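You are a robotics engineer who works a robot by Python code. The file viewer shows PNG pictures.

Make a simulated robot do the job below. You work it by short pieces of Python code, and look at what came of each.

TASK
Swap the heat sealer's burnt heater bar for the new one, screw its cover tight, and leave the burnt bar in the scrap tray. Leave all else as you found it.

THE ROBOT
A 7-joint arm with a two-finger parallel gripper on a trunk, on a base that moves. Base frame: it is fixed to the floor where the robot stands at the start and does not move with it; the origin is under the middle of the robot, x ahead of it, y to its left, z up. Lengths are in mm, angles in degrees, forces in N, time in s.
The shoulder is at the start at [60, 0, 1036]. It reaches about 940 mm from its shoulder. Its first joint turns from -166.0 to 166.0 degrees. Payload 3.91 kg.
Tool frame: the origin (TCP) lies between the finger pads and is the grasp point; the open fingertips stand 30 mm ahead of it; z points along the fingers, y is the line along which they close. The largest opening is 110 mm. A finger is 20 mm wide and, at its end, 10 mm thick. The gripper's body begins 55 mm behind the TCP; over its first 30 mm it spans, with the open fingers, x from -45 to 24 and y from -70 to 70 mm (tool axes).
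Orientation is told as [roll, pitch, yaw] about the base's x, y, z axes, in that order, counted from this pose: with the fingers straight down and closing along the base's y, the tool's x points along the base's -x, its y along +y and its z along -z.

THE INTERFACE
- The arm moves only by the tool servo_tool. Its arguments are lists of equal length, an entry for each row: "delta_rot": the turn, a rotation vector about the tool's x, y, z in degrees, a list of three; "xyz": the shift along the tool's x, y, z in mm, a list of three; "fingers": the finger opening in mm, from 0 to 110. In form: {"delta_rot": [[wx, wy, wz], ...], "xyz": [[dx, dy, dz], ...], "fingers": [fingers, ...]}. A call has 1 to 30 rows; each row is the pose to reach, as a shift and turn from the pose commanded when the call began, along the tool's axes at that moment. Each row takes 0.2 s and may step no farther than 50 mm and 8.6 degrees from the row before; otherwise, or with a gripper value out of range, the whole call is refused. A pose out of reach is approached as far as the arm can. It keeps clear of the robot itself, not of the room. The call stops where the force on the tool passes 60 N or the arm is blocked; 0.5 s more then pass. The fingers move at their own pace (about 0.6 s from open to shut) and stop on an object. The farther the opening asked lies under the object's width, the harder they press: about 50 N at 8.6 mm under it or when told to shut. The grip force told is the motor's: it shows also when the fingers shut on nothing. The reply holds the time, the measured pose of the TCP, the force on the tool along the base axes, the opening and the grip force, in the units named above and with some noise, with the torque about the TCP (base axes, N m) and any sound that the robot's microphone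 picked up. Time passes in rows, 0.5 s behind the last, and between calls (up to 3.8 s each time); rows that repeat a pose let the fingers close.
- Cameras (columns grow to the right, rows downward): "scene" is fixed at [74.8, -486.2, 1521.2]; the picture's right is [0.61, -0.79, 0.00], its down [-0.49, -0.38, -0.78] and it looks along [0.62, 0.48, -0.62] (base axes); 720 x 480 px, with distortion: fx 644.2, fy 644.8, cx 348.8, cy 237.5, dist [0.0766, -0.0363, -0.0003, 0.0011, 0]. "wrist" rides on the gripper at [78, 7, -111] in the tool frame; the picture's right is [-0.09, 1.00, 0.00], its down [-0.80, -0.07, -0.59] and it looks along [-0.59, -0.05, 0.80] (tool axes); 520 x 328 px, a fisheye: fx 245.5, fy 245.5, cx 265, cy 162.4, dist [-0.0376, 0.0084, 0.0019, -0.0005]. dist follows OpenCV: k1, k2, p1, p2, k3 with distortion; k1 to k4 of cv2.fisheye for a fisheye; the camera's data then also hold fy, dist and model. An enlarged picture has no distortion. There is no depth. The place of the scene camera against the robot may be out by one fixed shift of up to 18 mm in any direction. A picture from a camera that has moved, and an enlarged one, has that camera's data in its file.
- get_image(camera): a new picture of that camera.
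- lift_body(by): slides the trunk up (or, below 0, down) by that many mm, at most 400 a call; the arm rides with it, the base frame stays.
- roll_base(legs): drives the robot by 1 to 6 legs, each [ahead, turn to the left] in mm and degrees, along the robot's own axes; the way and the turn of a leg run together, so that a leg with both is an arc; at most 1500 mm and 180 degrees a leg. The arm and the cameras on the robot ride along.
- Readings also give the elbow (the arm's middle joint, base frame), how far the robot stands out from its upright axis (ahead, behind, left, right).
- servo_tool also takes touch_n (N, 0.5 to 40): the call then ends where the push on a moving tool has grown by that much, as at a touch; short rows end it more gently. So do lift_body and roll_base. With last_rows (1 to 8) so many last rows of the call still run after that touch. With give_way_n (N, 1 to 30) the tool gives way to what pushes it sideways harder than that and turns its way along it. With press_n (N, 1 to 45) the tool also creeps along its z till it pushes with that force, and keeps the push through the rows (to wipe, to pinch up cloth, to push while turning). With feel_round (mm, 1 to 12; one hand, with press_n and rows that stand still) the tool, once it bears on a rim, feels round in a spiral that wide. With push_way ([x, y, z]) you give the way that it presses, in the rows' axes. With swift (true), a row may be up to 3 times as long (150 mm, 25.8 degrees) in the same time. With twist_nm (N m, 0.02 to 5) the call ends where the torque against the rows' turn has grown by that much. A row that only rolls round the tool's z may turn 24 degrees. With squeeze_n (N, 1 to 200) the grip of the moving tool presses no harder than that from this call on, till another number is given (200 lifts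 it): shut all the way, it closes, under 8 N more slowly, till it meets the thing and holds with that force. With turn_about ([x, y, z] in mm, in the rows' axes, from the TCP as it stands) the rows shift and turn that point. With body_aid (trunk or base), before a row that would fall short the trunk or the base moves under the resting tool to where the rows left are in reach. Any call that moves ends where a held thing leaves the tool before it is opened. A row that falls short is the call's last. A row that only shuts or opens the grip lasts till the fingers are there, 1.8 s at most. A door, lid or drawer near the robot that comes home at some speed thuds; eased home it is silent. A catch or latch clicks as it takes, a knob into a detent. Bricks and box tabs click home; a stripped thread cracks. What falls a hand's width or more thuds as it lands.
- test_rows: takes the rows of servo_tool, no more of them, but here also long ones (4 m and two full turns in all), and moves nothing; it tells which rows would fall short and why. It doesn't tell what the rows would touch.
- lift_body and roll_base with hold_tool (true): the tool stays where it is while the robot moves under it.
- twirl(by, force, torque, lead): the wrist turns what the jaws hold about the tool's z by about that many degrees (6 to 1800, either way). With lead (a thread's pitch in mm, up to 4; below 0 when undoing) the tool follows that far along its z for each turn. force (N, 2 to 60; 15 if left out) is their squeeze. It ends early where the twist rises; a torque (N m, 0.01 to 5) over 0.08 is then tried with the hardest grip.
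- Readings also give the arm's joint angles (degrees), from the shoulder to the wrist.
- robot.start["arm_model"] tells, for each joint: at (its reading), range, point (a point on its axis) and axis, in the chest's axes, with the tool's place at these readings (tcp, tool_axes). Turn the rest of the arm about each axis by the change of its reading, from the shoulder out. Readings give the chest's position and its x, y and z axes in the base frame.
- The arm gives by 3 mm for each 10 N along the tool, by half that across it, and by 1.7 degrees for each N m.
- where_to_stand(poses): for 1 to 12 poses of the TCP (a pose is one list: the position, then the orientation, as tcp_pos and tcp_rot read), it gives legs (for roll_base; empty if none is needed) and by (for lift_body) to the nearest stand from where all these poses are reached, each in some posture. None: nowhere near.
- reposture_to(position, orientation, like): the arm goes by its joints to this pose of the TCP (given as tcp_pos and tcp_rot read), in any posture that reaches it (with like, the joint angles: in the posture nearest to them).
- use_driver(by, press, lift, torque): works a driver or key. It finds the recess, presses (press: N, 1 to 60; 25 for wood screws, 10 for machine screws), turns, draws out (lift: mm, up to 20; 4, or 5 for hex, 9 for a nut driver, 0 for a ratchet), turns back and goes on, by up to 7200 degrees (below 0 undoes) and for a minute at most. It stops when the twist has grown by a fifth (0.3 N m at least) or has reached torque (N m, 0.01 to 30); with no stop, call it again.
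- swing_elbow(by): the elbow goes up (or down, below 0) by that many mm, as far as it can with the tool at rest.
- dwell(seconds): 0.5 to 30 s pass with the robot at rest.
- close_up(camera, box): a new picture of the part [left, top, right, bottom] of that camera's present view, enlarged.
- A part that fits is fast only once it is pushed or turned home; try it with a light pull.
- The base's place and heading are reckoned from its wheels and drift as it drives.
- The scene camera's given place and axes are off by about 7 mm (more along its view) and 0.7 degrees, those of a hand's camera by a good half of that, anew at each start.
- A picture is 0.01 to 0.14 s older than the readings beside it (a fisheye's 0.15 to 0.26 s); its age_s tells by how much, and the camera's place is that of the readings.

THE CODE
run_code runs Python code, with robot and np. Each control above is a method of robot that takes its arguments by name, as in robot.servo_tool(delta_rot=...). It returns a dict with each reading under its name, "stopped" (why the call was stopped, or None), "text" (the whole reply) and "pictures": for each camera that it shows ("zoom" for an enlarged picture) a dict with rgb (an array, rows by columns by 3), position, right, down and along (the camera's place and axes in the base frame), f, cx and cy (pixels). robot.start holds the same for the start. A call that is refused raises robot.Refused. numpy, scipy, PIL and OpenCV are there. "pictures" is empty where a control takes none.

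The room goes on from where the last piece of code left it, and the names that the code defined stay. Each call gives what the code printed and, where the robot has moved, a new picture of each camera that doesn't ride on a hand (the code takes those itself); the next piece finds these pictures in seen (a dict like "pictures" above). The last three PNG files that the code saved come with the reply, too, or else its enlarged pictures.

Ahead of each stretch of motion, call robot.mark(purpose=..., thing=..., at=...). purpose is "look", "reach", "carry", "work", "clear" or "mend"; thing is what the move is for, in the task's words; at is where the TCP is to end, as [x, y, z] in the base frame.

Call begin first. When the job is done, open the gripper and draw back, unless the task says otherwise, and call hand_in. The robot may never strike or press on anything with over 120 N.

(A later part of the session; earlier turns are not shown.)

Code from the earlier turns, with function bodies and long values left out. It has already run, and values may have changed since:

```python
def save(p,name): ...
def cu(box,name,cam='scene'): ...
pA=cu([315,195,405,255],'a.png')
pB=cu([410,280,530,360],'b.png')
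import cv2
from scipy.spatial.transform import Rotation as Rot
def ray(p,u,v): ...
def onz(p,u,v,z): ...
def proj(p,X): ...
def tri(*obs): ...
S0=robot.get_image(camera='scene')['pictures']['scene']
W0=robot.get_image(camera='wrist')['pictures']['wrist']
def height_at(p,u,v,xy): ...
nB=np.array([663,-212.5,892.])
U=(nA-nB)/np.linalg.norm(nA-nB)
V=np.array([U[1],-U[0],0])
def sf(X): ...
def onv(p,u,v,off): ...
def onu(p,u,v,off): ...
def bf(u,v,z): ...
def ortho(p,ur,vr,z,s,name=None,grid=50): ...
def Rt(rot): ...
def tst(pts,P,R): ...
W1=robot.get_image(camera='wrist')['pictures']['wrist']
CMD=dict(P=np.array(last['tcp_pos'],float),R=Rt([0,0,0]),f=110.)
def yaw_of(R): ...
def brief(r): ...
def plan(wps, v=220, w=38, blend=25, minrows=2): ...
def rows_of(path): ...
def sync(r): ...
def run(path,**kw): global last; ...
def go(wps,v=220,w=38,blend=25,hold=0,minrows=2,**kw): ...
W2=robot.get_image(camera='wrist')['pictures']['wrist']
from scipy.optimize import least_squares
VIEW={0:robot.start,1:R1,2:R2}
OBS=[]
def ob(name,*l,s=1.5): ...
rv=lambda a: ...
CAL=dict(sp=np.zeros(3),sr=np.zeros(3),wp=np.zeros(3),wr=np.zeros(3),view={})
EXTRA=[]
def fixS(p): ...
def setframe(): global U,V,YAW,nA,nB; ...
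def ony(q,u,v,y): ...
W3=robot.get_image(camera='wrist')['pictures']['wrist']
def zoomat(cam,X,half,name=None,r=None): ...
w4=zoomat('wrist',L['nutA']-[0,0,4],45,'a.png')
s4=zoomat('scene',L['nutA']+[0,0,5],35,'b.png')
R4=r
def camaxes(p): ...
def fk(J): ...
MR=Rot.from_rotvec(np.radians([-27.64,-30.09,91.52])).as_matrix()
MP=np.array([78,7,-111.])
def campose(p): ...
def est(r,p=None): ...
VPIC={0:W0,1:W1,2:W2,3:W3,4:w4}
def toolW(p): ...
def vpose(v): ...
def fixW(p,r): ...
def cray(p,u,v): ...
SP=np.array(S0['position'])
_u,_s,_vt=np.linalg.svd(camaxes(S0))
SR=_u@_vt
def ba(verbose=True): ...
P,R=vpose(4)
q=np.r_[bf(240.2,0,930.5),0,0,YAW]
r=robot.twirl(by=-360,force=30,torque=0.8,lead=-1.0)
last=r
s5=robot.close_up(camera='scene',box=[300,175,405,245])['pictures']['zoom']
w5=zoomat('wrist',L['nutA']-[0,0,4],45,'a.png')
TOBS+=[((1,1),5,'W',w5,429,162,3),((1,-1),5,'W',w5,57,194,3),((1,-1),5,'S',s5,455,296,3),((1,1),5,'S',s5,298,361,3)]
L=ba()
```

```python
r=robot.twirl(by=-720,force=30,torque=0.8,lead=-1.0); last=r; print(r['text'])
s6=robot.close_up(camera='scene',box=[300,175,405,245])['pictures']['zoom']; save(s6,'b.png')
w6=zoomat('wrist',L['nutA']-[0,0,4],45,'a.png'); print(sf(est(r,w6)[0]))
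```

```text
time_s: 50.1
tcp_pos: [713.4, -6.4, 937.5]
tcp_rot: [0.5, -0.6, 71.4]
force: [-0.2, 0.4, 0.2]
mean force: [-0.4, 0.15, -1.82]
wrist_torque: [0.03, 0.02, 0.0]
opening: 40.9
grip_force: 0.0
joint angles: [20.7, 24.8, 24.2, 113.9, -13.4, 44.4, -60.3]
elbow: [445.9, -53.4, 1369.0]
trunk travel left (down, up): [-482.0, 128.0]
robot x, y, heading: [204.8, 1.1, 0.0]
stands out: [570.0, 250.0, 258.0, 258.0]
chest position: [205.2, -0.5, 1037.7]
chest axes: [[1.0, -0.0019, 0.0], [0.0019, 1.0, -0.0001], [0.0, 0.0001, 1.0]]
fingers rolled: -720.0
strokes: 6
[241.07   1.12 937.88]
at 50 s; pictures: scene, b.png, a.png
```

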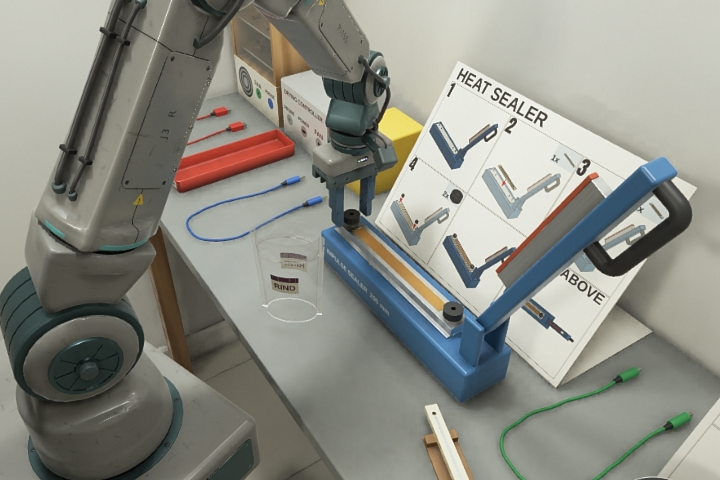

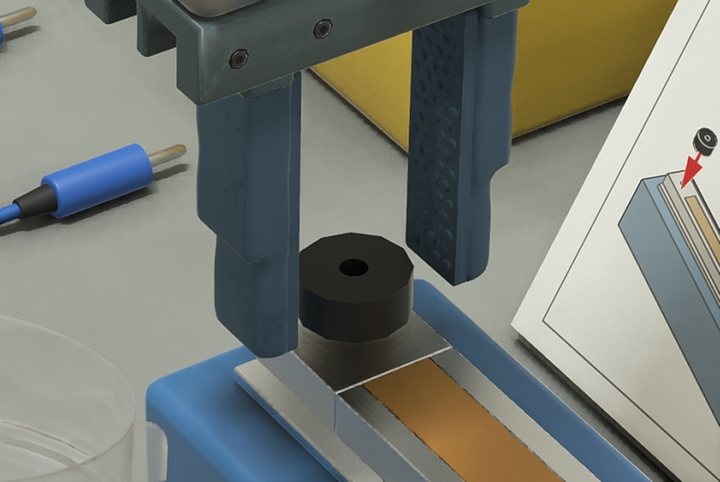

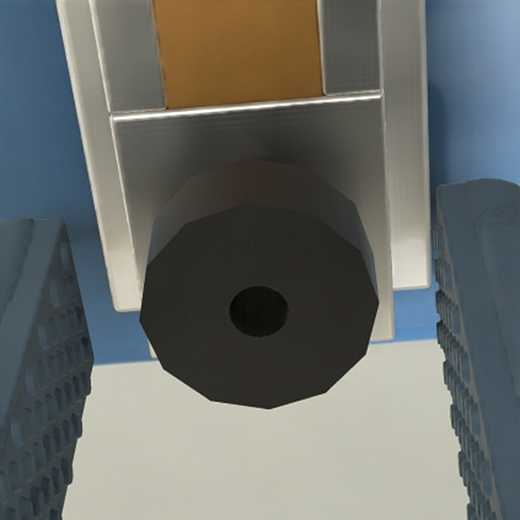

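```python
print(height_at(fixS(s6),354,267.5,L['nutA']))
def sync(r,p=None): CMD['P'],CMD['R']=est(r,p)
sync(last,w6); CMD['f']=41
r=go([(bf(240.2,0,933),-49,36)],w=40)
r=robot.twirl(by=-1080,force=30,torque=0.8,lead=-1.0); last=r; brief(r)
s7=robot.close_up(camera='scene',box=[300,175,405,245])['pictures']['zoom']; save(s7,'b.png')
w7=zoomat('wrist',L['nutA']-[0,0,4],45,'a.png'); print(sf(est(r,w7)[0]))
```

```text
[712.13  -6.81 915.81]
t 54.0 tcp [712.5, -7.0, 932.9] sf [240.15   0.39 932.9 ] rot [0.0, 0.0, -49.0] F [-0.6, 0.5, 0.6] T [0.0, -0.02, 0.02] open 37.8 gf 0.1 J [-2.9, 23.2, -4.3, 114.8, 2.6, 42.0, 45.9] stop None
    ["joints allow a turn about the tool's z of: [180.0, -270.0]"]
    meas-cmd [ 0.35 -0.18 -0.1 ] [0. 0. 0.]
t 67.5 tcp [713.1, -7.6, 937.4] sf [239.78   1.15 937.4 ] rot [-0.1, 0.0, -158.5] F [-0.1, 0.1, 0.3] T [0.01, 0.01, 0.05] open 24.3 gf 28.4 J [46.9, 36.7, 60.1, 114.3, -40.3, 53.0, -167.0] stop it has come off its thread and is still held
    ['fingers rolled: -430.0', 'strokes: 3', 'stopped: it has come off its thread and is still held']
[239.78   0.7  938.44]
at 68 s; pictures: scene, b.png, a.png
```

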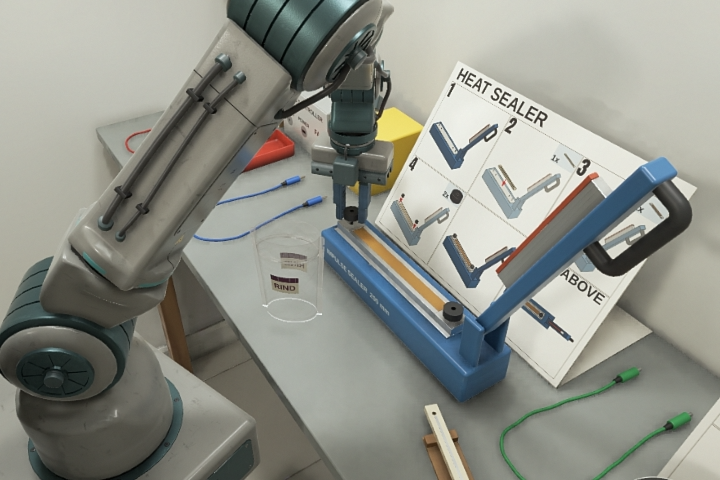

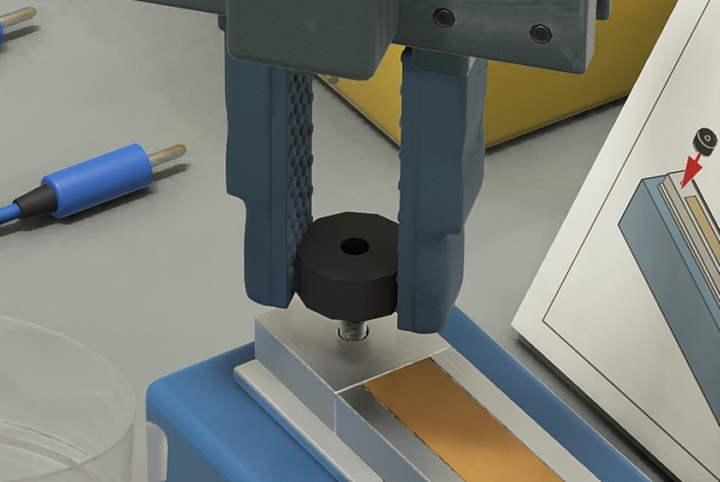

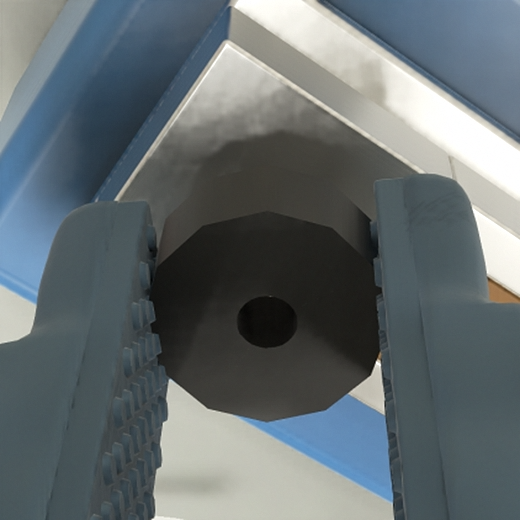

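```python
print(height_at(fixS(s7),354.5,246,L['nutA']))
R7=last
_yaw_of=yaw_of
def yaw_of(R):
    e=_yaw_of(R); ref=-last['joint angles'][6]
    e[2]+=360*np.round((ref-e[2])/360); return e
sync(last,w7); CMD['f']=0; print(yaw_of(CMD['R']))
robot.mark(purpose='carry',thing='far thumb nut of the cover',at=bf(60,-90,850).tolist())
p0=CMD['P'].copy()
path=plan([(p0+[0,0,28],196,0),(bf(140,-20,966),100,0),(bf(60,-90,930),25,0),(bf(60,-90,860),5,0)],w=41,blend=14); print(len(path))
r=run(path)
w8=zoomat('wrist',CMD['P']-[0,0,25],60,'a.png'); s8=zoomat('scene',CMD['P']-[0,0,25],35,'b.png'); print(sf(est(r,w8)[0]))
```

```text
[712.17  -6.86 921.81]
[ -0.13   0.02 201.43]
26
t 73.2 tcp [568.4, -148.4, 860.5] sf [ 59.25 -89.24 860.5 ] rot [-0.4, -0.1, 5.0] F [-0.3, -0.3, -0.1] T [0.0, 0.01, -0.01] open 24.3 gf 28.8 J [38.3, 21.9, 14.2, 137.2, -14.9, 22.0, -16.4] stop None
    ["joints allow a turn about the tool's z of: [270.0, -210.0]"]
    meas-cmd [ 0.47 -0.96  0.5 ] [-0.4 -0.1  0. ]
[ 59.   -89.51 861.19]
at 73 s; pictures: scene, a.png, b.png
```

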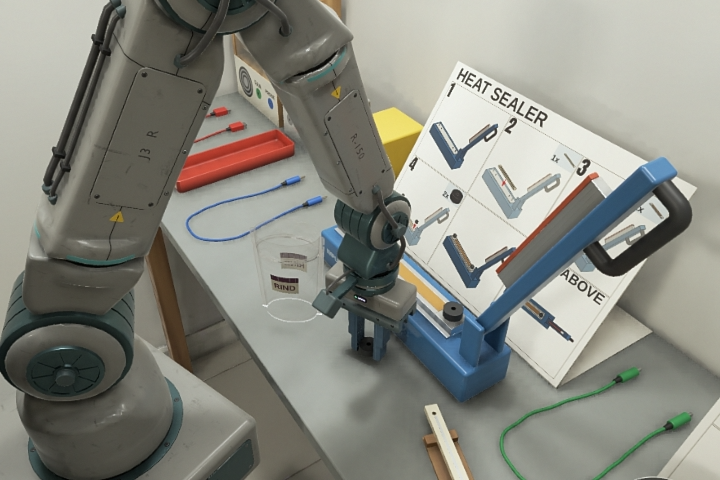

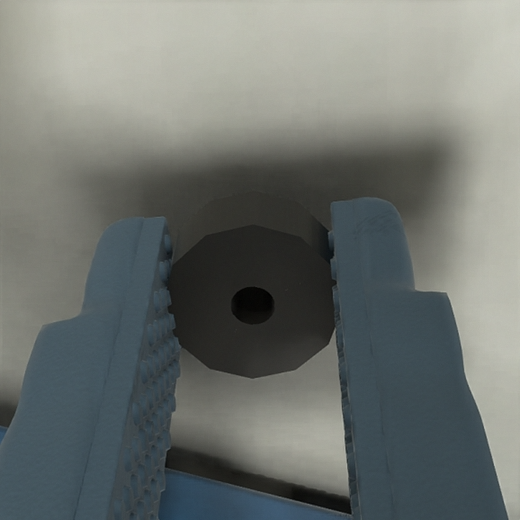

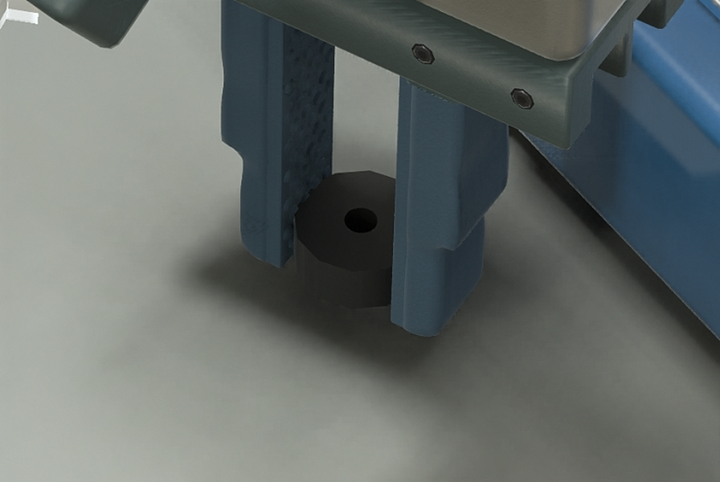

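```python
def line(p1,n,rot=None,f=None):
    a=np.r_[CMD['P'],yaw_of(CMD['R']),CMD['f']]; b=a.copy(); b[:3]=p1
    if rot is not None: b[3:6]=rot
    if f is not None: b[6]=f
    return np.array([a+(b-a)*(i+1)/n for i in range(n)])
CMD['R']=Rt([-0.25,-0.1,5])
r=run(line(CMD['P']-[0,0,16],10,rot=[0,0,5]),touch_n=3)
print(sf(est(r)[0]))
s8=zoomat('scene',CMD['P']-[0,0,25],35,'b.png')
```

```text
t 75.1 tcp [568.5, -146.4, 851.6] sf [ 61.17 -89.8  851.6 ] rot [-0.3, 0.0, 5.3] F [0.5, 0.1, 0.0] T [0.03, 0.01, -0.02] open 24.3 gf 28.6 J [37.2, 23.3, 13.2, 137.5, -15.8, 20.5, -15.6] stop stopped in row 7: the force on the tool changed by as much as was asked; the commanded pose now lies on the row's line, as far along as the tool got
    ["joints allow a turn about the tool's z of: [270.0, -210.0]", "stopped in row 7: the force on the tool changed by as much as was asked; the commanded pose now lies on the row's line, as far along as the tool got"]
    meas-cmd [0.57 1.04 7.6 ] [-0.3  0.   0.3]
[ 61.28 -90.31 851.71]
at 75 s; pictures: scene, b.png
```

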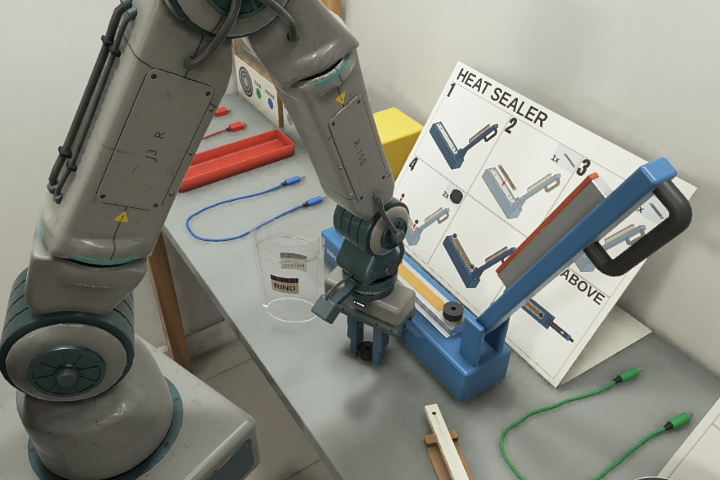

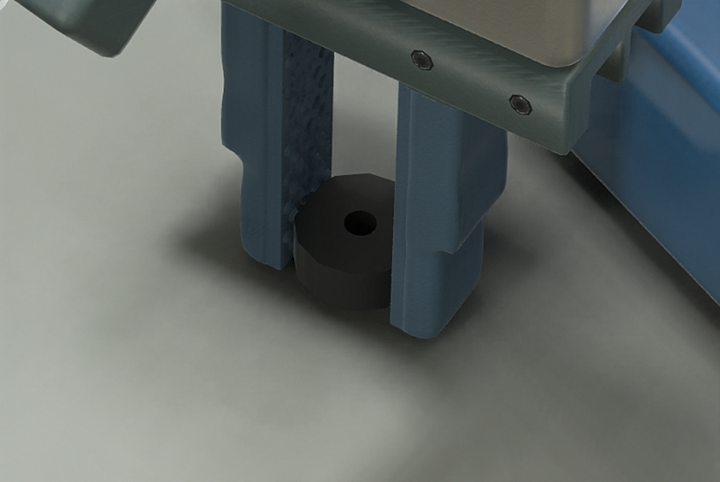

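```python
NUTA_PARK=CMD['P'].copy()
CMD['P']=bf(60.5,-90.1,851.5); CMD['R']=Rt([-0.15,0,5.1])
robot.mark(purpose='clear',thing='far thumb nut of the cover',at=bf(60.5,-90,885).tolist())
r=run(line(CMD['P'],1,f=38))
robot.mark(purpose='reach',thing='near thumb nut of the cover',at=bf(0,0,931).tolist())
r=go([(bf(60.5,-90,890),-2,38),(bf(50,-70,962),-75,38),(bf(0,0,965),YAW-42,38),(bf(0,0,948),YAW-45,38)],w=41,blend=20)
w9=zoomat('wrist',L['nutB']-[0,0,4],50,'a.png'); R9=r
s9=robot.close_up(camera='scene',box=[380,200,580,360])['pictures']['zoom']; save(s9,'b.png')
s9n=zoomat('scene',NUTA_PARK-[0,0,20],30,'c.png')
P,R=est(r,w9); print(sf(P),yaw_of(R),proj(fixW(w9,r),L['nutB']))
```

```text
t 75.7 tcp [568.3, -146.4, 851.5] sf [ 61.1  -89.99 851.5 ] rot [0.0, -0.3, 5.3] F [-1.0, -0.4, -0.9] T [0.02, 0.01, 0.02] open 38.3 gf 0.0 J [38.0, 23.2, 13.7, 137.6, -15.3, 20.1, -16.3] stop None
    ['mean force: [0.23, -0.18, -0.19]', "joints allow a turn about the tool's z of: [270.0, -210.0]"]
    meas-cmd [0.3  0.53 0.  ] [ 0.15 -0.3   0.2 ]
t 80.6 tcp [633.5, -234.9, 946.7] sf [ -1.06   0.67 946.7 ] rot [-0.6, 0.0, -154.4] F [-0.7, 0.5, 0.6] T [0.01, -0.01, -0.01] open 38.3 gf 0.1 J [22.8, 20.8, -11.4, 115.8, 6.3, 44.2, 116.2] stop None
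    ["joints allow a turn about the tool's z of: [110.0, -350.0]"]
    meas-cmd [ 0.29 -1.22 -1.3 ] [-0.6   0.   -0.21]
[ -0.94   0.47 947.59] [  -0.47    0.11 -154.37] [264.05 290.37]
at 81 s; pictures: scene, a.png, b.png, c.png
```

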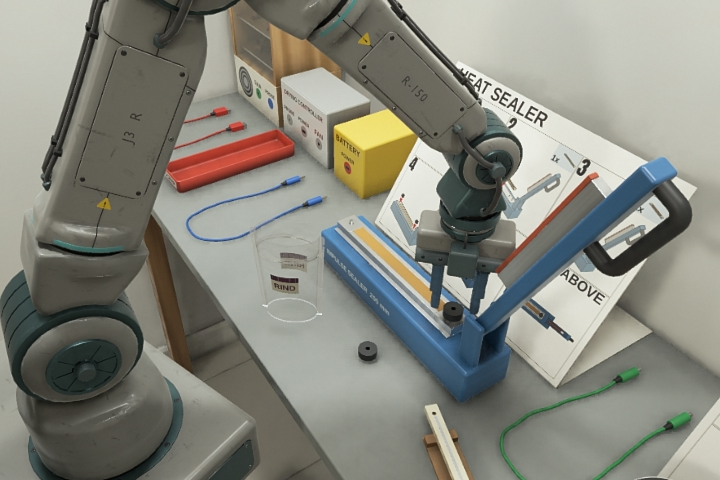

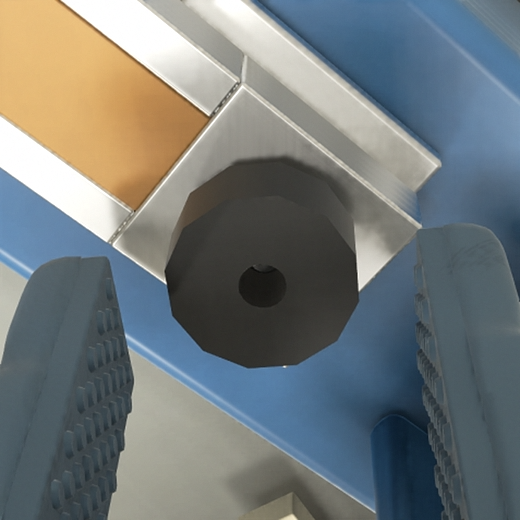

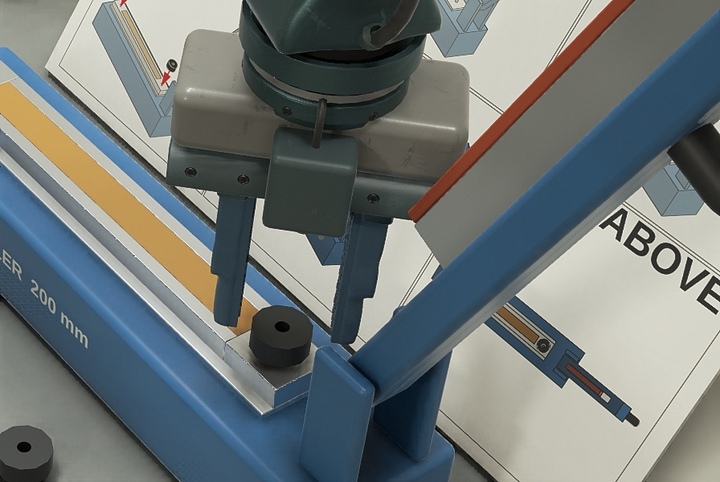

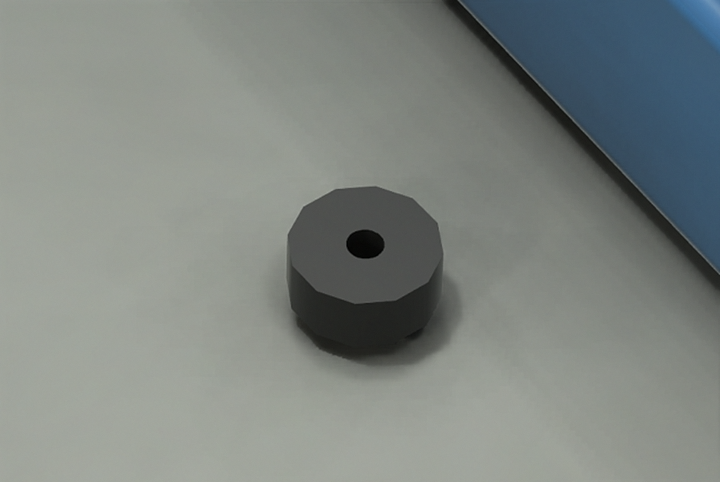

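```python
VIEW[9]=R9;VPIC[9]=w9
ob('nutB',(9,w9,262.5,285.5)); ob('smB',(9,w9,243,82),s=2.5); ob('amB',(9,w9,209,118),s=2.5); ob('plB',(9,w9,442,163),s=3)
L=ba(False); setframe(); print(L['nutB'],sf(vpose(9)[0]),yaw_of(vpose(9)[1]))
sA=zoomat('scene',L['nutA']-[0,0,12],25,'c.png')
CMD['P']=(vpose(9)[0]+CMD['P'])/2; CMD['R']=Rt([-0.3,0.05,YAW-45.1])
r=go([(bf(0,0,931),YAW-45,35)],v=100)
robot.mark(purpose='work',thing='near thumb nut of the cover',at=bf(0,0,935).tolist())
EASE=np.cumsum([17,23.5,23.5,19,7])/90
def stroke(xy,z0,z1,y0,y1,back=True,zb=None):
    row=lambda z,y,f: np.r_[xy[:2],z,0,0,y,f]
    p=[row(z0,y0,0)]+[row(z0+(z1-z0)*e,y0+(y1-y0)*e,0) for e in EASE]
    if back:
        zb=z1 if zb is None else zb
        p+=[row(z1,y1,35)]+[row(z1+(zb-z1)*e,y1+(y0-y1)*e,35) for e in EASE]
    return p
r=run(stroke(nB,931,931.25,YAW-45,YAW+45,back=False),squeeze_n=35)
w10=zoomat('wrist',L['nutB']-[0,0,4],50,'a.png');s10=robot.close_up(camera='scene',box=[380,200,580,360])['pictures']['zoom']; save(s10,'b.png')
```

```text
res nutB S S [-31.83  -7.95]
  res nutB W 2 [-25.    -7.52]
  res nutA S S [ 0.61 -8.6 ]
  res nutA W 2 [6.85 0.27]
  res plB S S [37.43 21.32]
  res plB W 1 [-7.17 -3.37]
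  res plB W 2 [42.9   6.16]
  res smB S S [18.04  1.35]
  res smB W 2 [18.11  8.57]
  res smB W 1 [-2.89  1.47]
  res amB S S [2.31 1.68]
  res smA S S [0.67 3.22]
  res smA W 2 [-3.96 -1.29]
  res smA2 S S [-2.85  3.55]
  res cardl W 2 [1.64 3.61]
  res h2 W 1 [-1.71  1.32]
  res h2 W 2 [-0.07 -2.36]
  res nutA W 3 [-1.13  2.78]
  res smA W 3 [ 0.67 -3.75]
  res nutA W 4 [-2.47  8.27]
  res smA W 4 [ 0.78 -5.89]
  res smA2 W 4 [ 4.03 -1.28]
  res smA W 5 [-0.88 -5.16]
  res nutB W 9 [ 21.84 -18.58]
  res smB W 9 [-43.12  42.74]
  res amB W 9 [-4.64  2.48]
  res plB W 9 [-50.24  31.68]
  res (1, 1) S 1 [ 0.54 -7.19]
  res (-1, 1) S 1 [ 1.67 -5.81]
  res (1, 1) W 1 [4.71 4.61]
  res (1, -1) W 1 [-4.51 -6.  ]
  res (-1, -1) W 1 [-3.13 -5.81]
  res (-1, -1) W 3 [-0.51 -6.05]
  res (-1, -1) S 3 [ 1.49 -3.98]
  res (-1, -1) S 4 [-0.56 -6.31]
  res (1, -1) S 5 [0.53 8.55]
cost 2003.687620459126 n 119
scene [-14.17  -0.96 -14.94] [-1.98 -1.96  0.94] wrist [3.44 4.47 7.32] [ 0.74 -2.17 -0.46] +- [0.48 0.4  0.6 ] [0.13 0.16 0.12] fe [-0.55  0.35]
YAW -109.4377713027892 237.39388061553245
[ 634.16 -231.15  918.21] [ -2.87  -5.78 947.45] [  -1.1    -0.26 -154.32]
t 81.5 tcp [637.1, -234.4, 930.1] sf [ -2.09   3.86 930.1 ] rot [0.0, 0.2, -154.3] F [0.1, -0.2, -0.2] T [-0.03, 0.02, -0.01] open 35.3 gf 0.1 J [22.5, 22.7, -11.2, 116.4, 6.8, 41.4, 116.2] stop None
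    ["joints allow a turn about the tool's z of: [110.0, -350.0]"]
    meas-cmd [ 2.94 -3.25 -0.9 ] [0.   0.2  0.14]
t 83.4 tcp [633.2, -230.4, 930.8] sf [  0.38  -1.15 930.8 ] rot [-0.4, 0.4, -64.2] F [-8.7, 5.7, 0.6] T [0.24, 0.12, -0.02] open 25.7 gf 29.9 J [39.8, 22.5, 9.4, 116.7, -5.5, 41.8, 37.3] stop None
    ["joints allow a turn about the tool's z of: [200.0, -260.0]"]
    meas-cmd [-0.96  0.75 -0.45] [-0.4   0.4   0.24]
at 83 s; pictures: scene, c.png, a.png, b.png
```

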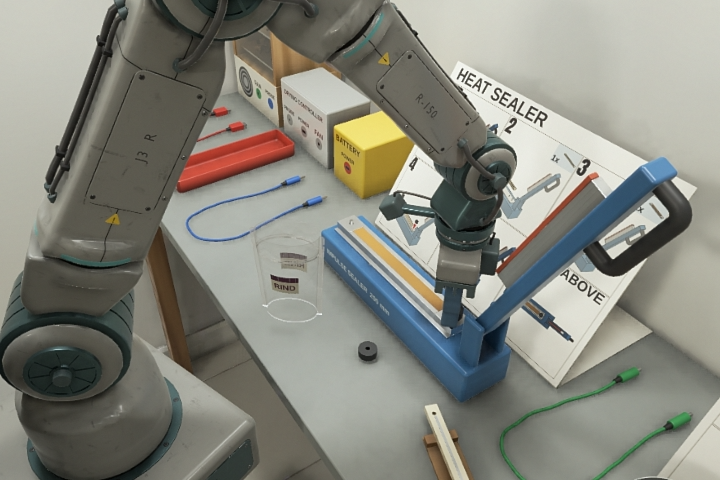

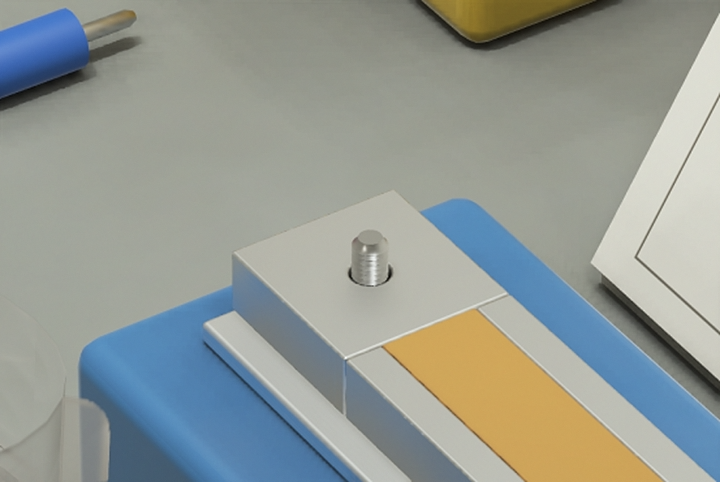

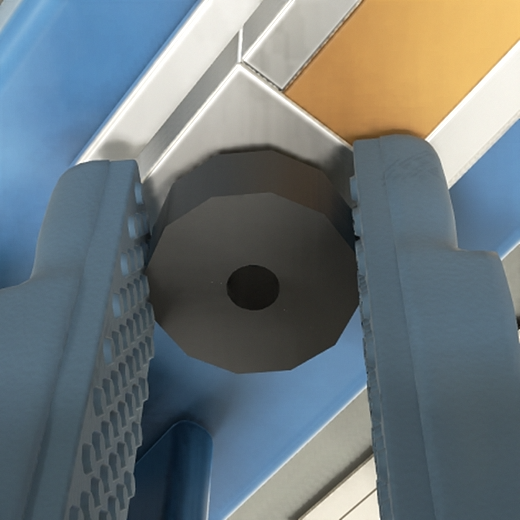

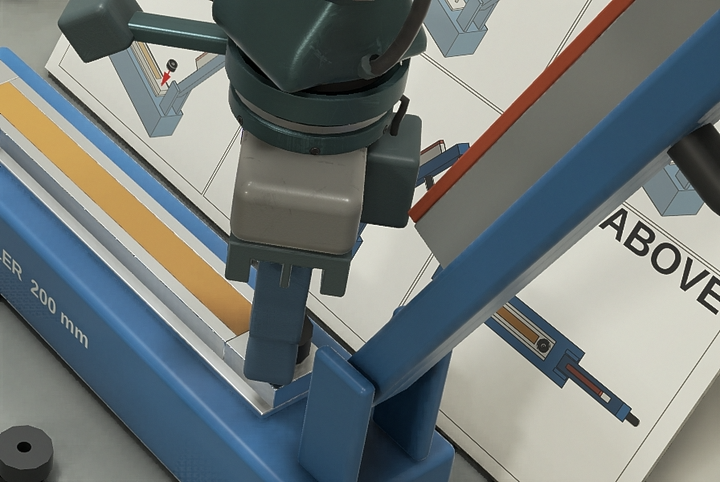

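```python
OBS[:]=[o for o in OBS if not(o[1]==9 and o[0] in('smB','amB','plB'))]
L=ba(False); setframe(); print(L['nutB'],sf(vpose(9)[0]))
R10=last; P,R=est(R10,w10); print('now',P,sf(P),yaw_of(R))
for n in('nutB','smB','amB'): print(n,proj(fixW(w10,R10),L[n]))
pB2=cu([410,280,530,360],'b.png'); pA2=cu([315,195,405,255],'a.png')
def shift(p,q,box):
    a=cv2.cvtColor(np.asarray(p['rgb']).astype(np.uint8),cv2.COLOR_RGB2GRAY).astype(np.float32);b=cv2.cvtColor(np.asarray(q['rgb']).astype(np.uint8),cv2.COLOR_RGB2GRAY).astype(np.float32)
    G=lambda x: np.hypot(cv2.Sobel(cv2.GaussianBlur(x,(0,0),1.2),cv2.CV_32F,1,0),cv2.Sobel(cv2.GaussianBlur(x,(0,0),1.2),cv2.CV_32F,0,1))
    a=G(a);b=G(b);l,t,r_,bt=box;m=20
    c=cv2.matchTemplate(b[t-m:bt+m,l-m:r_+m],a[t:bt,l:r_],cv2.TM_CCOEFF_NORMED); y,x=np.unravel_index(c.argmax(),c.shape)
    f=lambda u,v,w:(u-w)/(2*(u-2*v+w))
    return np.array([x-m+f(*c[y,x-1:x+2]),y-m+f(*c[y-1:y+2,x]),c.max()])
print(shift(pB,pB2,(300,215,450,450)),shift(pA,pA2,(40,230,220,350)))
```

```text
cost 14.221880270586054 n 113
scene [  0.    -2.55 -12.64] [-0.31 -0.13 -0.09] wrist [0.75 3.85 1.39] [-0.06 -0.24  0.3 ] +- [0.49 0.42 0.64] [0.13 0.16 0.12] fe [-0.39  0.91]
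YAW -109.14414889853316 239.98017879320338
[ 633.46 -233.52  912.82] [ -1.44   0.15 947.74]
now [ 632.46 -231.81  931.71] [  1.29  -1.5  931.71] [ -0.38   0.41 -64.33]
nutB [254.94 276.33]
smB [243.11  51.9 ]
amB [286.68  83.94]
[ 0.03 -0.15  0.83] [ 0.1  -0.09  1.  ]
at 83 s; pictures: b.png, a.png
```

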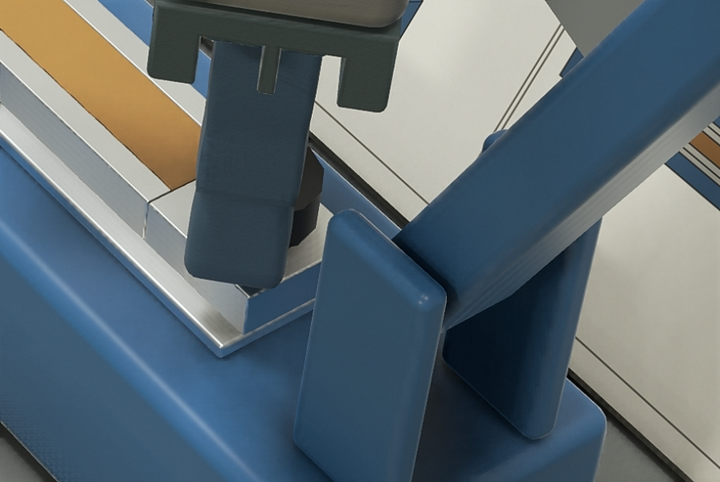

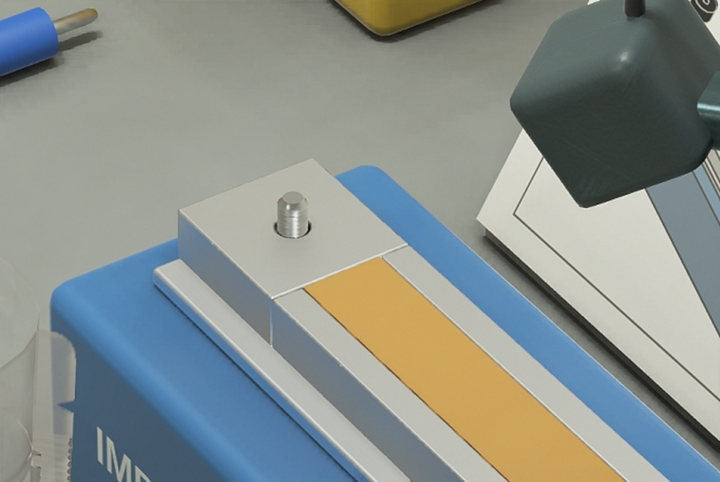

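```python
CMD['P']=np.array([636.9,-233.2,931.0])
row=lambda xy,z,y,f: np.r_[xy[:2],z,0,0,y,f]
p=[row(nB,931,YAW+45,35)]+[row(nB,931,YAW+45-90*e,35) for e in EASE]
r=run(p)
w11=zoomat('wrist',L['nutB']-[0,0,4],50,'a.png'); P,R=est(r,w11); print(sf(P),yaw_of(R),proj(fixW(w11,r),L['nutB']), proj(toolW(w11),[0,0,P[2]-913.1]))
```

```text
t 85.0 tcp [633.0, -231.9, 931.2] sf [  1.38  -0.97 931.2 ] rot [0.2, 0.2, -153.9] F [0.1, -0.2, -0.5] T [0.01, 0.03, -0.03] open 35.0 gf 0.1 J [23.0, 22.3, -10.8, 117.3, 6.5, 40.8, 115.9] stop None
    ["joints allow a turn about the tool's z of: [110.0, -350.0]"]
    meas-cmd [-0.46  1.62  0.2 ] [0.2  0.2  0.24]
[  1.22  -0.69 931.07] [   0.07    0.22 -153.96] [261.55 288.57] [250.47 287.57]
at 85 s; pictures: scene, a.png
```

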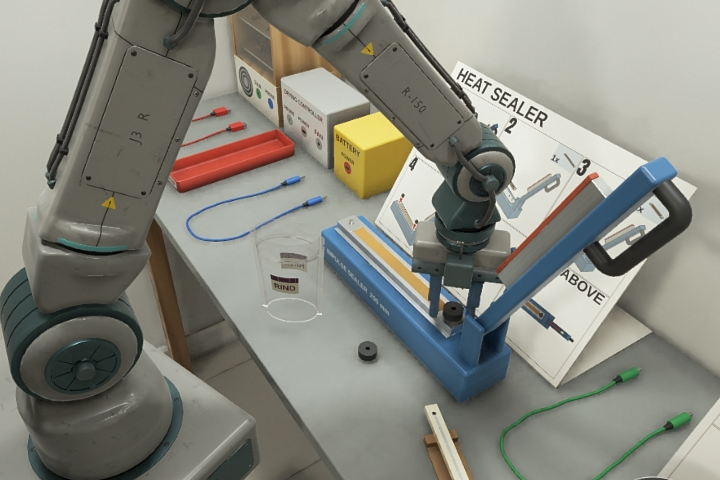

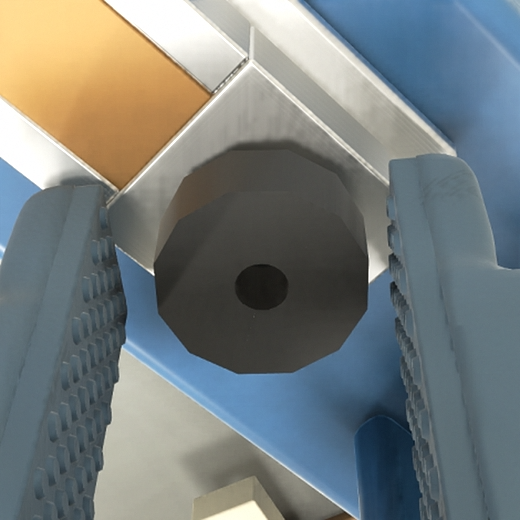

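```python
CMD['P']=P.copy(); CMD['R']=Rt([0.05,0.15,YAW-44.9])
zz=931.0; turned=90
p=[row(nB,zz,YAW-45,32)]+stroke(nB,zz,zz+.25,YAW-45,YAW+45)+stroke(nB,zz+.25,zz+.5,YAW-45,YAW+45,back=False); zz+=.5; turned+=180
r=run(p,squeeze_n=25)
def backstroke(xy,z0,z1,y1,y0): return [row(xy,z0,y1,35)]+[row(xy,z0+(z1-z0)*e,y1+(y0-y1)*e,35) for e in EASE]
if np.linalg.norm(r['force'])<6:
    r=run(backstroke(nB,zz,zz,YAW+45,YAW-45)+stroke(nB,zz,zz+.25,YAW-45,YAW+45)+stroke(nB,zz+.25,zz+.5,YAW-45,YAW+45)); zz+=.5; turned+=180
pB2=cu([410,280,530,360],'b.png'); print(turned,shift(pB,pB2,(235,150,290,195)))
w11=zoomat('wrist',L['nutB']-[0,0,4],50,'a.png'); P,R=est(r,w11); print(sf(P),yaw_of(R))
```

```text
t 90.7 tcp [634.3, -234.4, 930.6] sf [ -0.56   1.08 930.6 ] rot [-0.1, 0.1, -63.9] F [1.6, 1.6, 0.4] T [0.03, -0.02, -0.05] open 26.2 gf 22.5 J [40.0, 22.4, 9.3, 116.7, -5.3, 41.4, 36.4] stop None
    ["joints allow a turn about the tool's z of: [200.0, -260.0]"]
    meas-cmd [ 0.84 -0.88 -0.9 ] [-0.1   0.1   0.24]
t 99.4 tcp [633.4, -235.1, 932.2] sf [ -1.51   0.46 932.2 ] rot [-0.1, 0.1, -154.1] F [-0.3, 0.2, 1.0] T [0.0, 0.0, 0.03] open 34.9 gf 0.0 J [22.0, 22.6, -12.1, 116.6, 6.8, 41.6, 115.6] stop None
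    ["joints allow a turn about the tool's z of: [110.0, -350.0]"]
    meas-cmd [-0.06 -1.58  0.2 ] [-0.1   0.1   0.04]
450 [ 0.68 -4.08  0.99]
[ -1.24   1.34 932.35] [  -0.09   -0.09 -154.06]
at 99 s; pictures: scene, b.png, a.png
```

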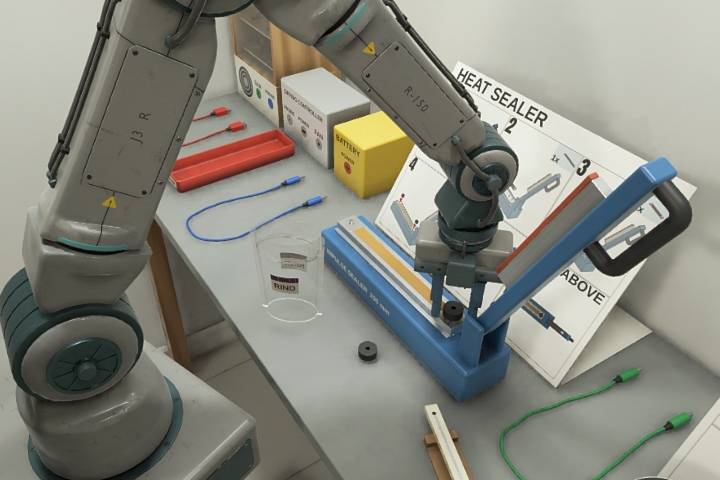

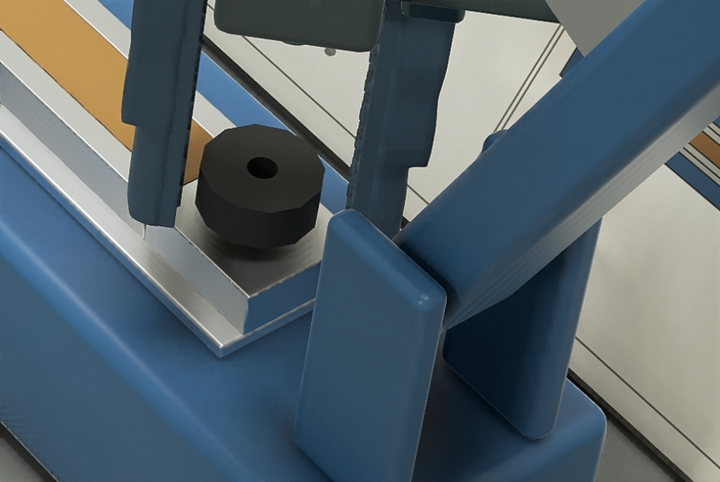

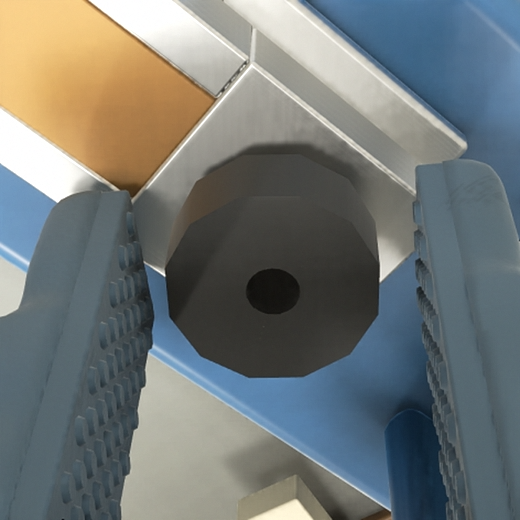

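```python
CMD['P']=CMD['P']+(-0.4*U+0.4*V)
xyB=CMD['P'].copy()
for k in range(4):
    a=stroke(xyB,zz,zz+.25,YAW-45,YAW+45)
    if k==0:
        xyB=nB.copy()
        for q in a[7:]: q[:2]=xyB[:2]
    r=run(a+stroke(xyB,zz+.25,zz+.5,YAW-45,YAW+45)); zz+=.5; turned+=180
    if r['stopped']: break
pB2=cu([410,280,530,360],'b.png'); print(turned,shift(pB,pB2,(235,150,290,195)))
if not r['stopped']:
    r=run(stroke(xyB,zz,zz+2.25,YAW-45,YAW+45,back=False)); zz+=.25; turned+=90
w11=zoomat('wrist',L['nutB']-[0,0,4],50,'a.png'); P,R=est(r,w11); print(sf(P),yaw_of(R))
```

```text
t 106.4 tcp [633.4, -234.3, 932.0] sf [ -0.76   0.2  932.  ] rot [0.2, -0.1, -154.0] F [0.3, 0.8, 0.0] T [-0.02, 0.0, -0.03] open 34.9 gf 0.1 J [23.1, 22.2, -10.9, 117.0, 6.1, 41.2, 116.2] stop None
    ["joints allow a turn about the tool's z of: [110.0, -350.0]"]
    meas-cmd [-0.06 -0.78 -0.5 ] [ 0.2  -0.1   0.14]
t 113.3 tcp [633.2, -233.9, 932.3] sf [ -0.44  -0.12 932.3 ] rot [-0.3, 0.2, -154.3] F [0.4, 0.1, 0.3] T [-0.01, 0.01, 0.03] open 34.6 gf 0.0 J [22.5, 22.3, -11.6, 116.8, 6.9, 41.7, 115.7] stop None
    ["joints allow a turn about the tool's z of: [110.0, -350.0]"]
    meas-cmd [-0.26 -0.38 -0.7 ] [-0.3   0.2  -0.16]
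t 120.6 tcp [633.6, -233.3, 934.1] sf [  0.25   0.06 934.1 ] rot [0.0, 0.0, -154.2] F [-0.2, -0.8, -0.1] T [-0.04, 0.03, 0.01] open 35.3 gf 0.1 J [22.8, 22.1, -10.9, 116.7, 6.1, 41.8, 116.5] stop None
    ["joints allow a turn about the tool's z of: [110.0, -350.0]"]
    meas-cmd [0.14 0.22 0.6 ] [ 0.    0.   -0.06]
t 127.9 tcp [633.3, -233.3, 933.3] sf [  0.16  -0.22 933.3 ] rot [-0.1, 0.1, -154.1] F [1.1, 0.8, 0.0] T [-0.02, 0.0, -0.02] open 35.2 gf 0.1 J [23.1, 22.1, -10.8, 116.8, 6.3, 41.6, 116.0] stop None
    ["joints allow a turn about the tool's z of: [110.0, -350.0]"]
    meas-cmd [-0.16  0.22 -0.7 ] [-0.1   0.1   0.04]
1170 [  1.61 -10.55   0.96]
t 129.9 tcp [633.4, -233.9, 932.5] sf [ -0.38   0.07 932.5 ] rot [-0.1, -0.1, -63.8] F [3.0, -2.1, -5.8] T [-0.01, -0.03, -0.04] open 24.1 gf 24.6 J [39.9, 22.0, 9.2, 116.7, -5.2, 41.7, 36.1] stop None
    ["joints allow a turn about the tool's z of: [200.0, -260.0]"]
    meas-cmd [-0.06 -0.38 -3.75] [-0.1  -0.1   0.34]
[ -0.75   0.7  933.38] [ -0.11  -0.   -63.69]
at 130 s; pictures: scene, b.png, a.png
```

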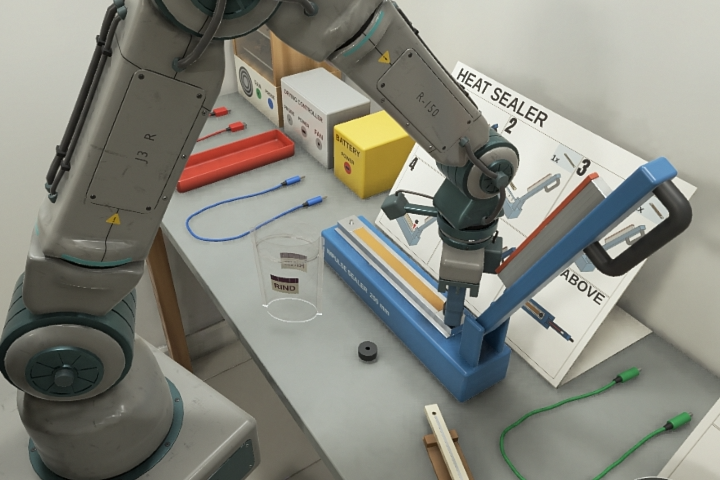

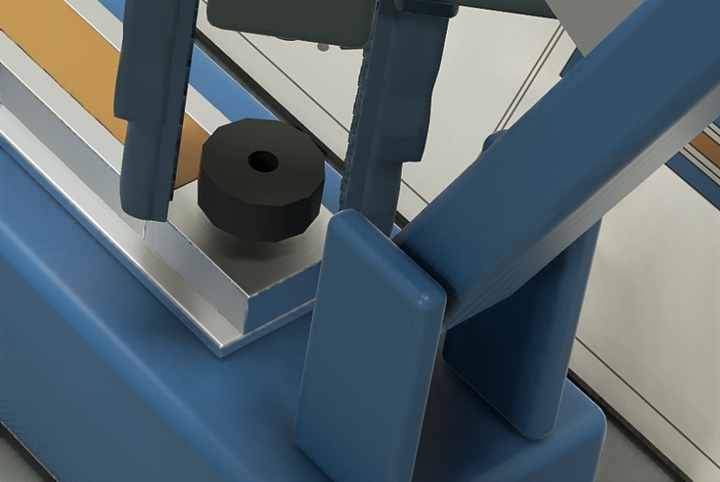

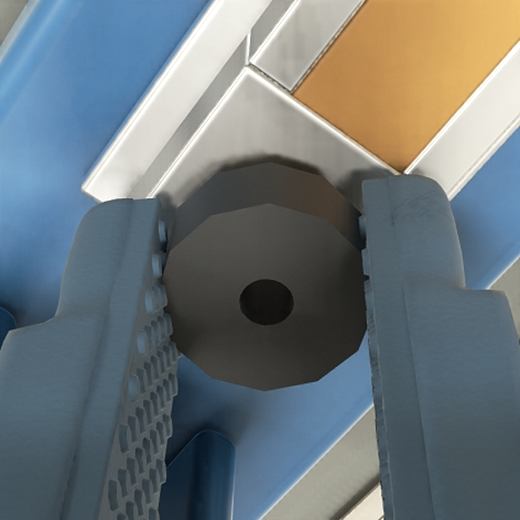

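```python
for k in range(5):
    r=run(backstroke(xyB,zz+2,zz,YAW+45,YAW-45)+stroke(xyB,zz,zz+2.25,YAW-45,YAW+45,back=False)); zz+=.25; turned+=90
    print(turned)
    if r['stopped'] or r['force'][2]>-2.5: break
w11=zoomat('wrist',L['nutB']-[0,0,0],50,'a.png'); P,R=est(r,w11); print(sf(P),yaw_of(R))
pB2=cu([410,280,530,360],'b.png')
```

```text
t 134.4 tcp [635.0, -234.5, 934.2] sf [ -0.42   1.78 934.2 ] rot [-0.2, -0.2, -63.6] F [3.9, -0.9, -6.8] T [-0.02, 0.03, 0.0] open 24.2 gf 24.0 J [38.4, 21.9, 7.5, 116.7, -4.5, 41.6, 35.4] stop None
    ["joints allow a turn about the tool's z of: [200.0, -260.0]"]
    meas-cmd [ 1.54 -0.98 -2.3 ] [-0.2  -0.2   0.54]
1350
t 138.7 tcp [634.8, -234.2, 934.2] sf [ -0.2    1.49 934.2 ] rot [0.0, -0.2, -64.0] F [2.9, -0.9, -3.5] T [0.03, -0.09, -0.02] open 24.2 gf 23.8 J [37.0, 21.7, 5.7, 116.8, -3.2, 41.3, 34.5] stop None
    ["joints allow a turn about the tool's z of: [200.0, -260.0]"]
    meas-cmd [ 1.34 -0.68 -2.55] [ 0.   -0.2   0.14]
1440
t 143.1 tcp [633.2, -233.1, 935.3] sf [  0.31  -0.38 935.3 ] rot [0.0, -0.1, -63.8] F [1.9, -1.4, 0.0] T [-0.04, -0.03, 0.0] open 24.4 gf 23.5 J [36.1, 21.5, 4.7, 116.7, -2.8, 41.7, 34.1] stop None
    ["joints allow a turn about the tool's z of: [200.0, -260.0]"]
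    meas-cmd [-0.26  0.42 -1.7 ] [ 0.   -0.1   0.34]
1530
[ -0.53   0.11 936.35] [ -0.04  -0.16 -63.83]
at 143 s; pictures: scene, a.png, b.png
```

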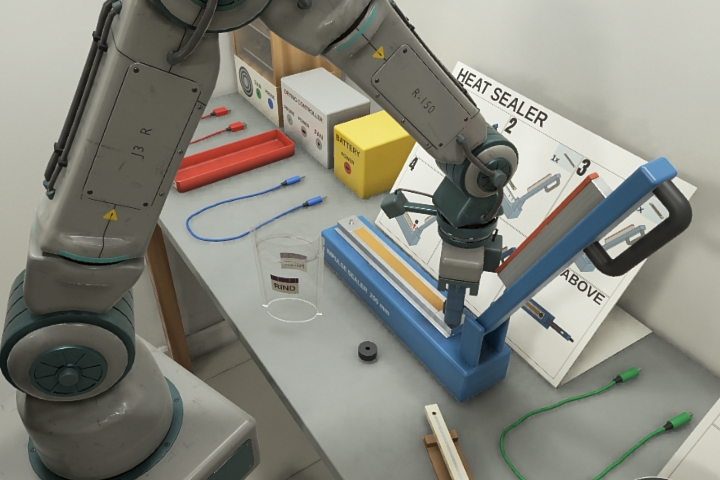

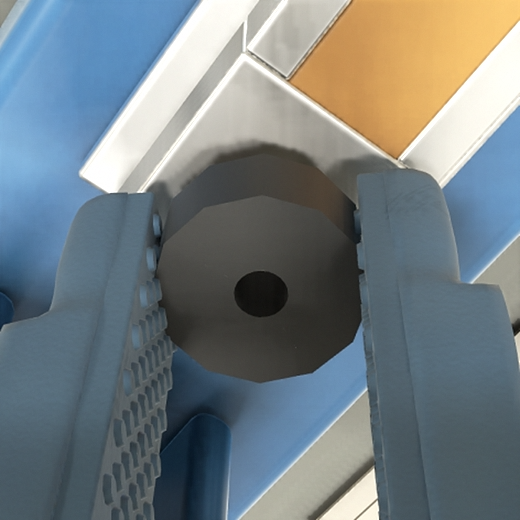

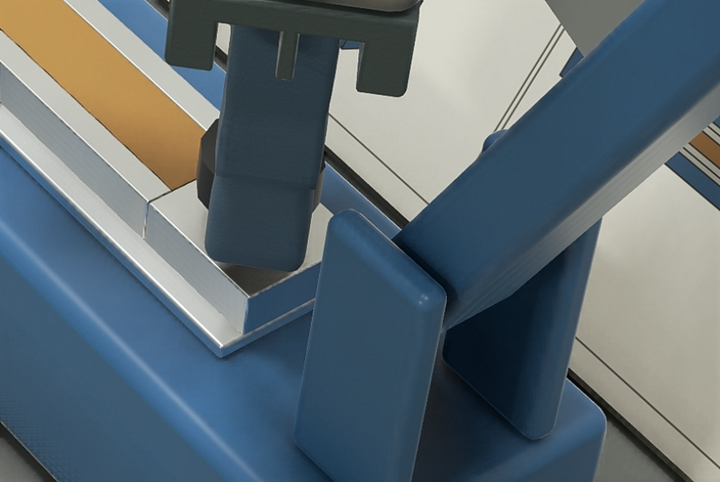

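```python
robot.mark(purpose='carry',thing='near thumb nut of the cover',at=bf(8,-92,852).tolist())
r=run(line(CMD['P']+[0,0,9],3),touch_n=8)
if not r['stopped']:
    r=go([(bf(0,0,960),YAW+45,0),(bf(8,-92,956),YAW+45,0),(bf(8,-92,860),YAW+45,0)],blend=22,v=200)
    r=run(line(CMD['P']-[0,0,12],8),touch_n=3)
print(sf(est(r)[0]))
s8=zoomat('scene',CMD['P']-[0,0,25],35,'b.png')
sB=cu([410,280,530,360],'a.png')
```

```text
t 144.1 tcp [632.1, -234.3, 945.7] sf [ -1.18  -1.03 945.7 ] rot [-0.1, 0.0, -63.8] F [-0.2, 0.2, 0.3] T [0.0, 0.01, -0.06] open 24.4 gf 23.6 J [36.2, 20.6, 4.7, 116.1, -2.5, 43.4, 33.8] stop None
    ["joints allow a turn about the tool's z of: [200.0, -260.0]"]
    meas-cmd [-1.36 -0.78 -0.3 ] [-0.1   0.    0.34]
t 145.9 tcp [549.2, -195.3, 856.8] sf [  8.47 -92.13 856.8 ] rot [-0.1, 0.0, -63.8] F [0.4, 0.3, 0.1] T [-0.02, 0.02, -0.03] open 24.4 gf 23.5 J [36.4, 22.4, 2.4, 135.9, -2.6, 21.7, 32.0] stop None
    ["joints allow a turn about the tool's z of: [210.0, -270.0]"]
    meas-cmd [ 0.03  0.49 -3.2 ] [-0.1   0.    0.34]
t 147.8 tcp [549.3, -196.7, 852.2] sf [  7.18 -91.58 852.2 ] rot [-0.1, 0.0, -63.8] F [-0.3, 0.3, 1.0] T [0.03, 0.0, -0.01] open 24.4 gf 23.5 J [36.4, 23.4, 2.2, 135.8, -2.7, 20.9, 32.0] stop stopped in row 7: the force on the tool changed by as much as was asked; the commanded pose now lies on the row's line, as far along as the tool got
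    ["joints allow a turn about the tool's z of: [210.0, -270.0]", "stopped in row 7: the force on the tool changed by as much as was asked; the commanded pose now lies on the row's line, as far along as the tool got"]
    meas-cmd [ 0.13 -0.91  4.2 ] [-0.1   0.    0.34]
[  6.91 -91.88 852.7 ]
at 148 s; pictures: scene, b.png, a.png
```

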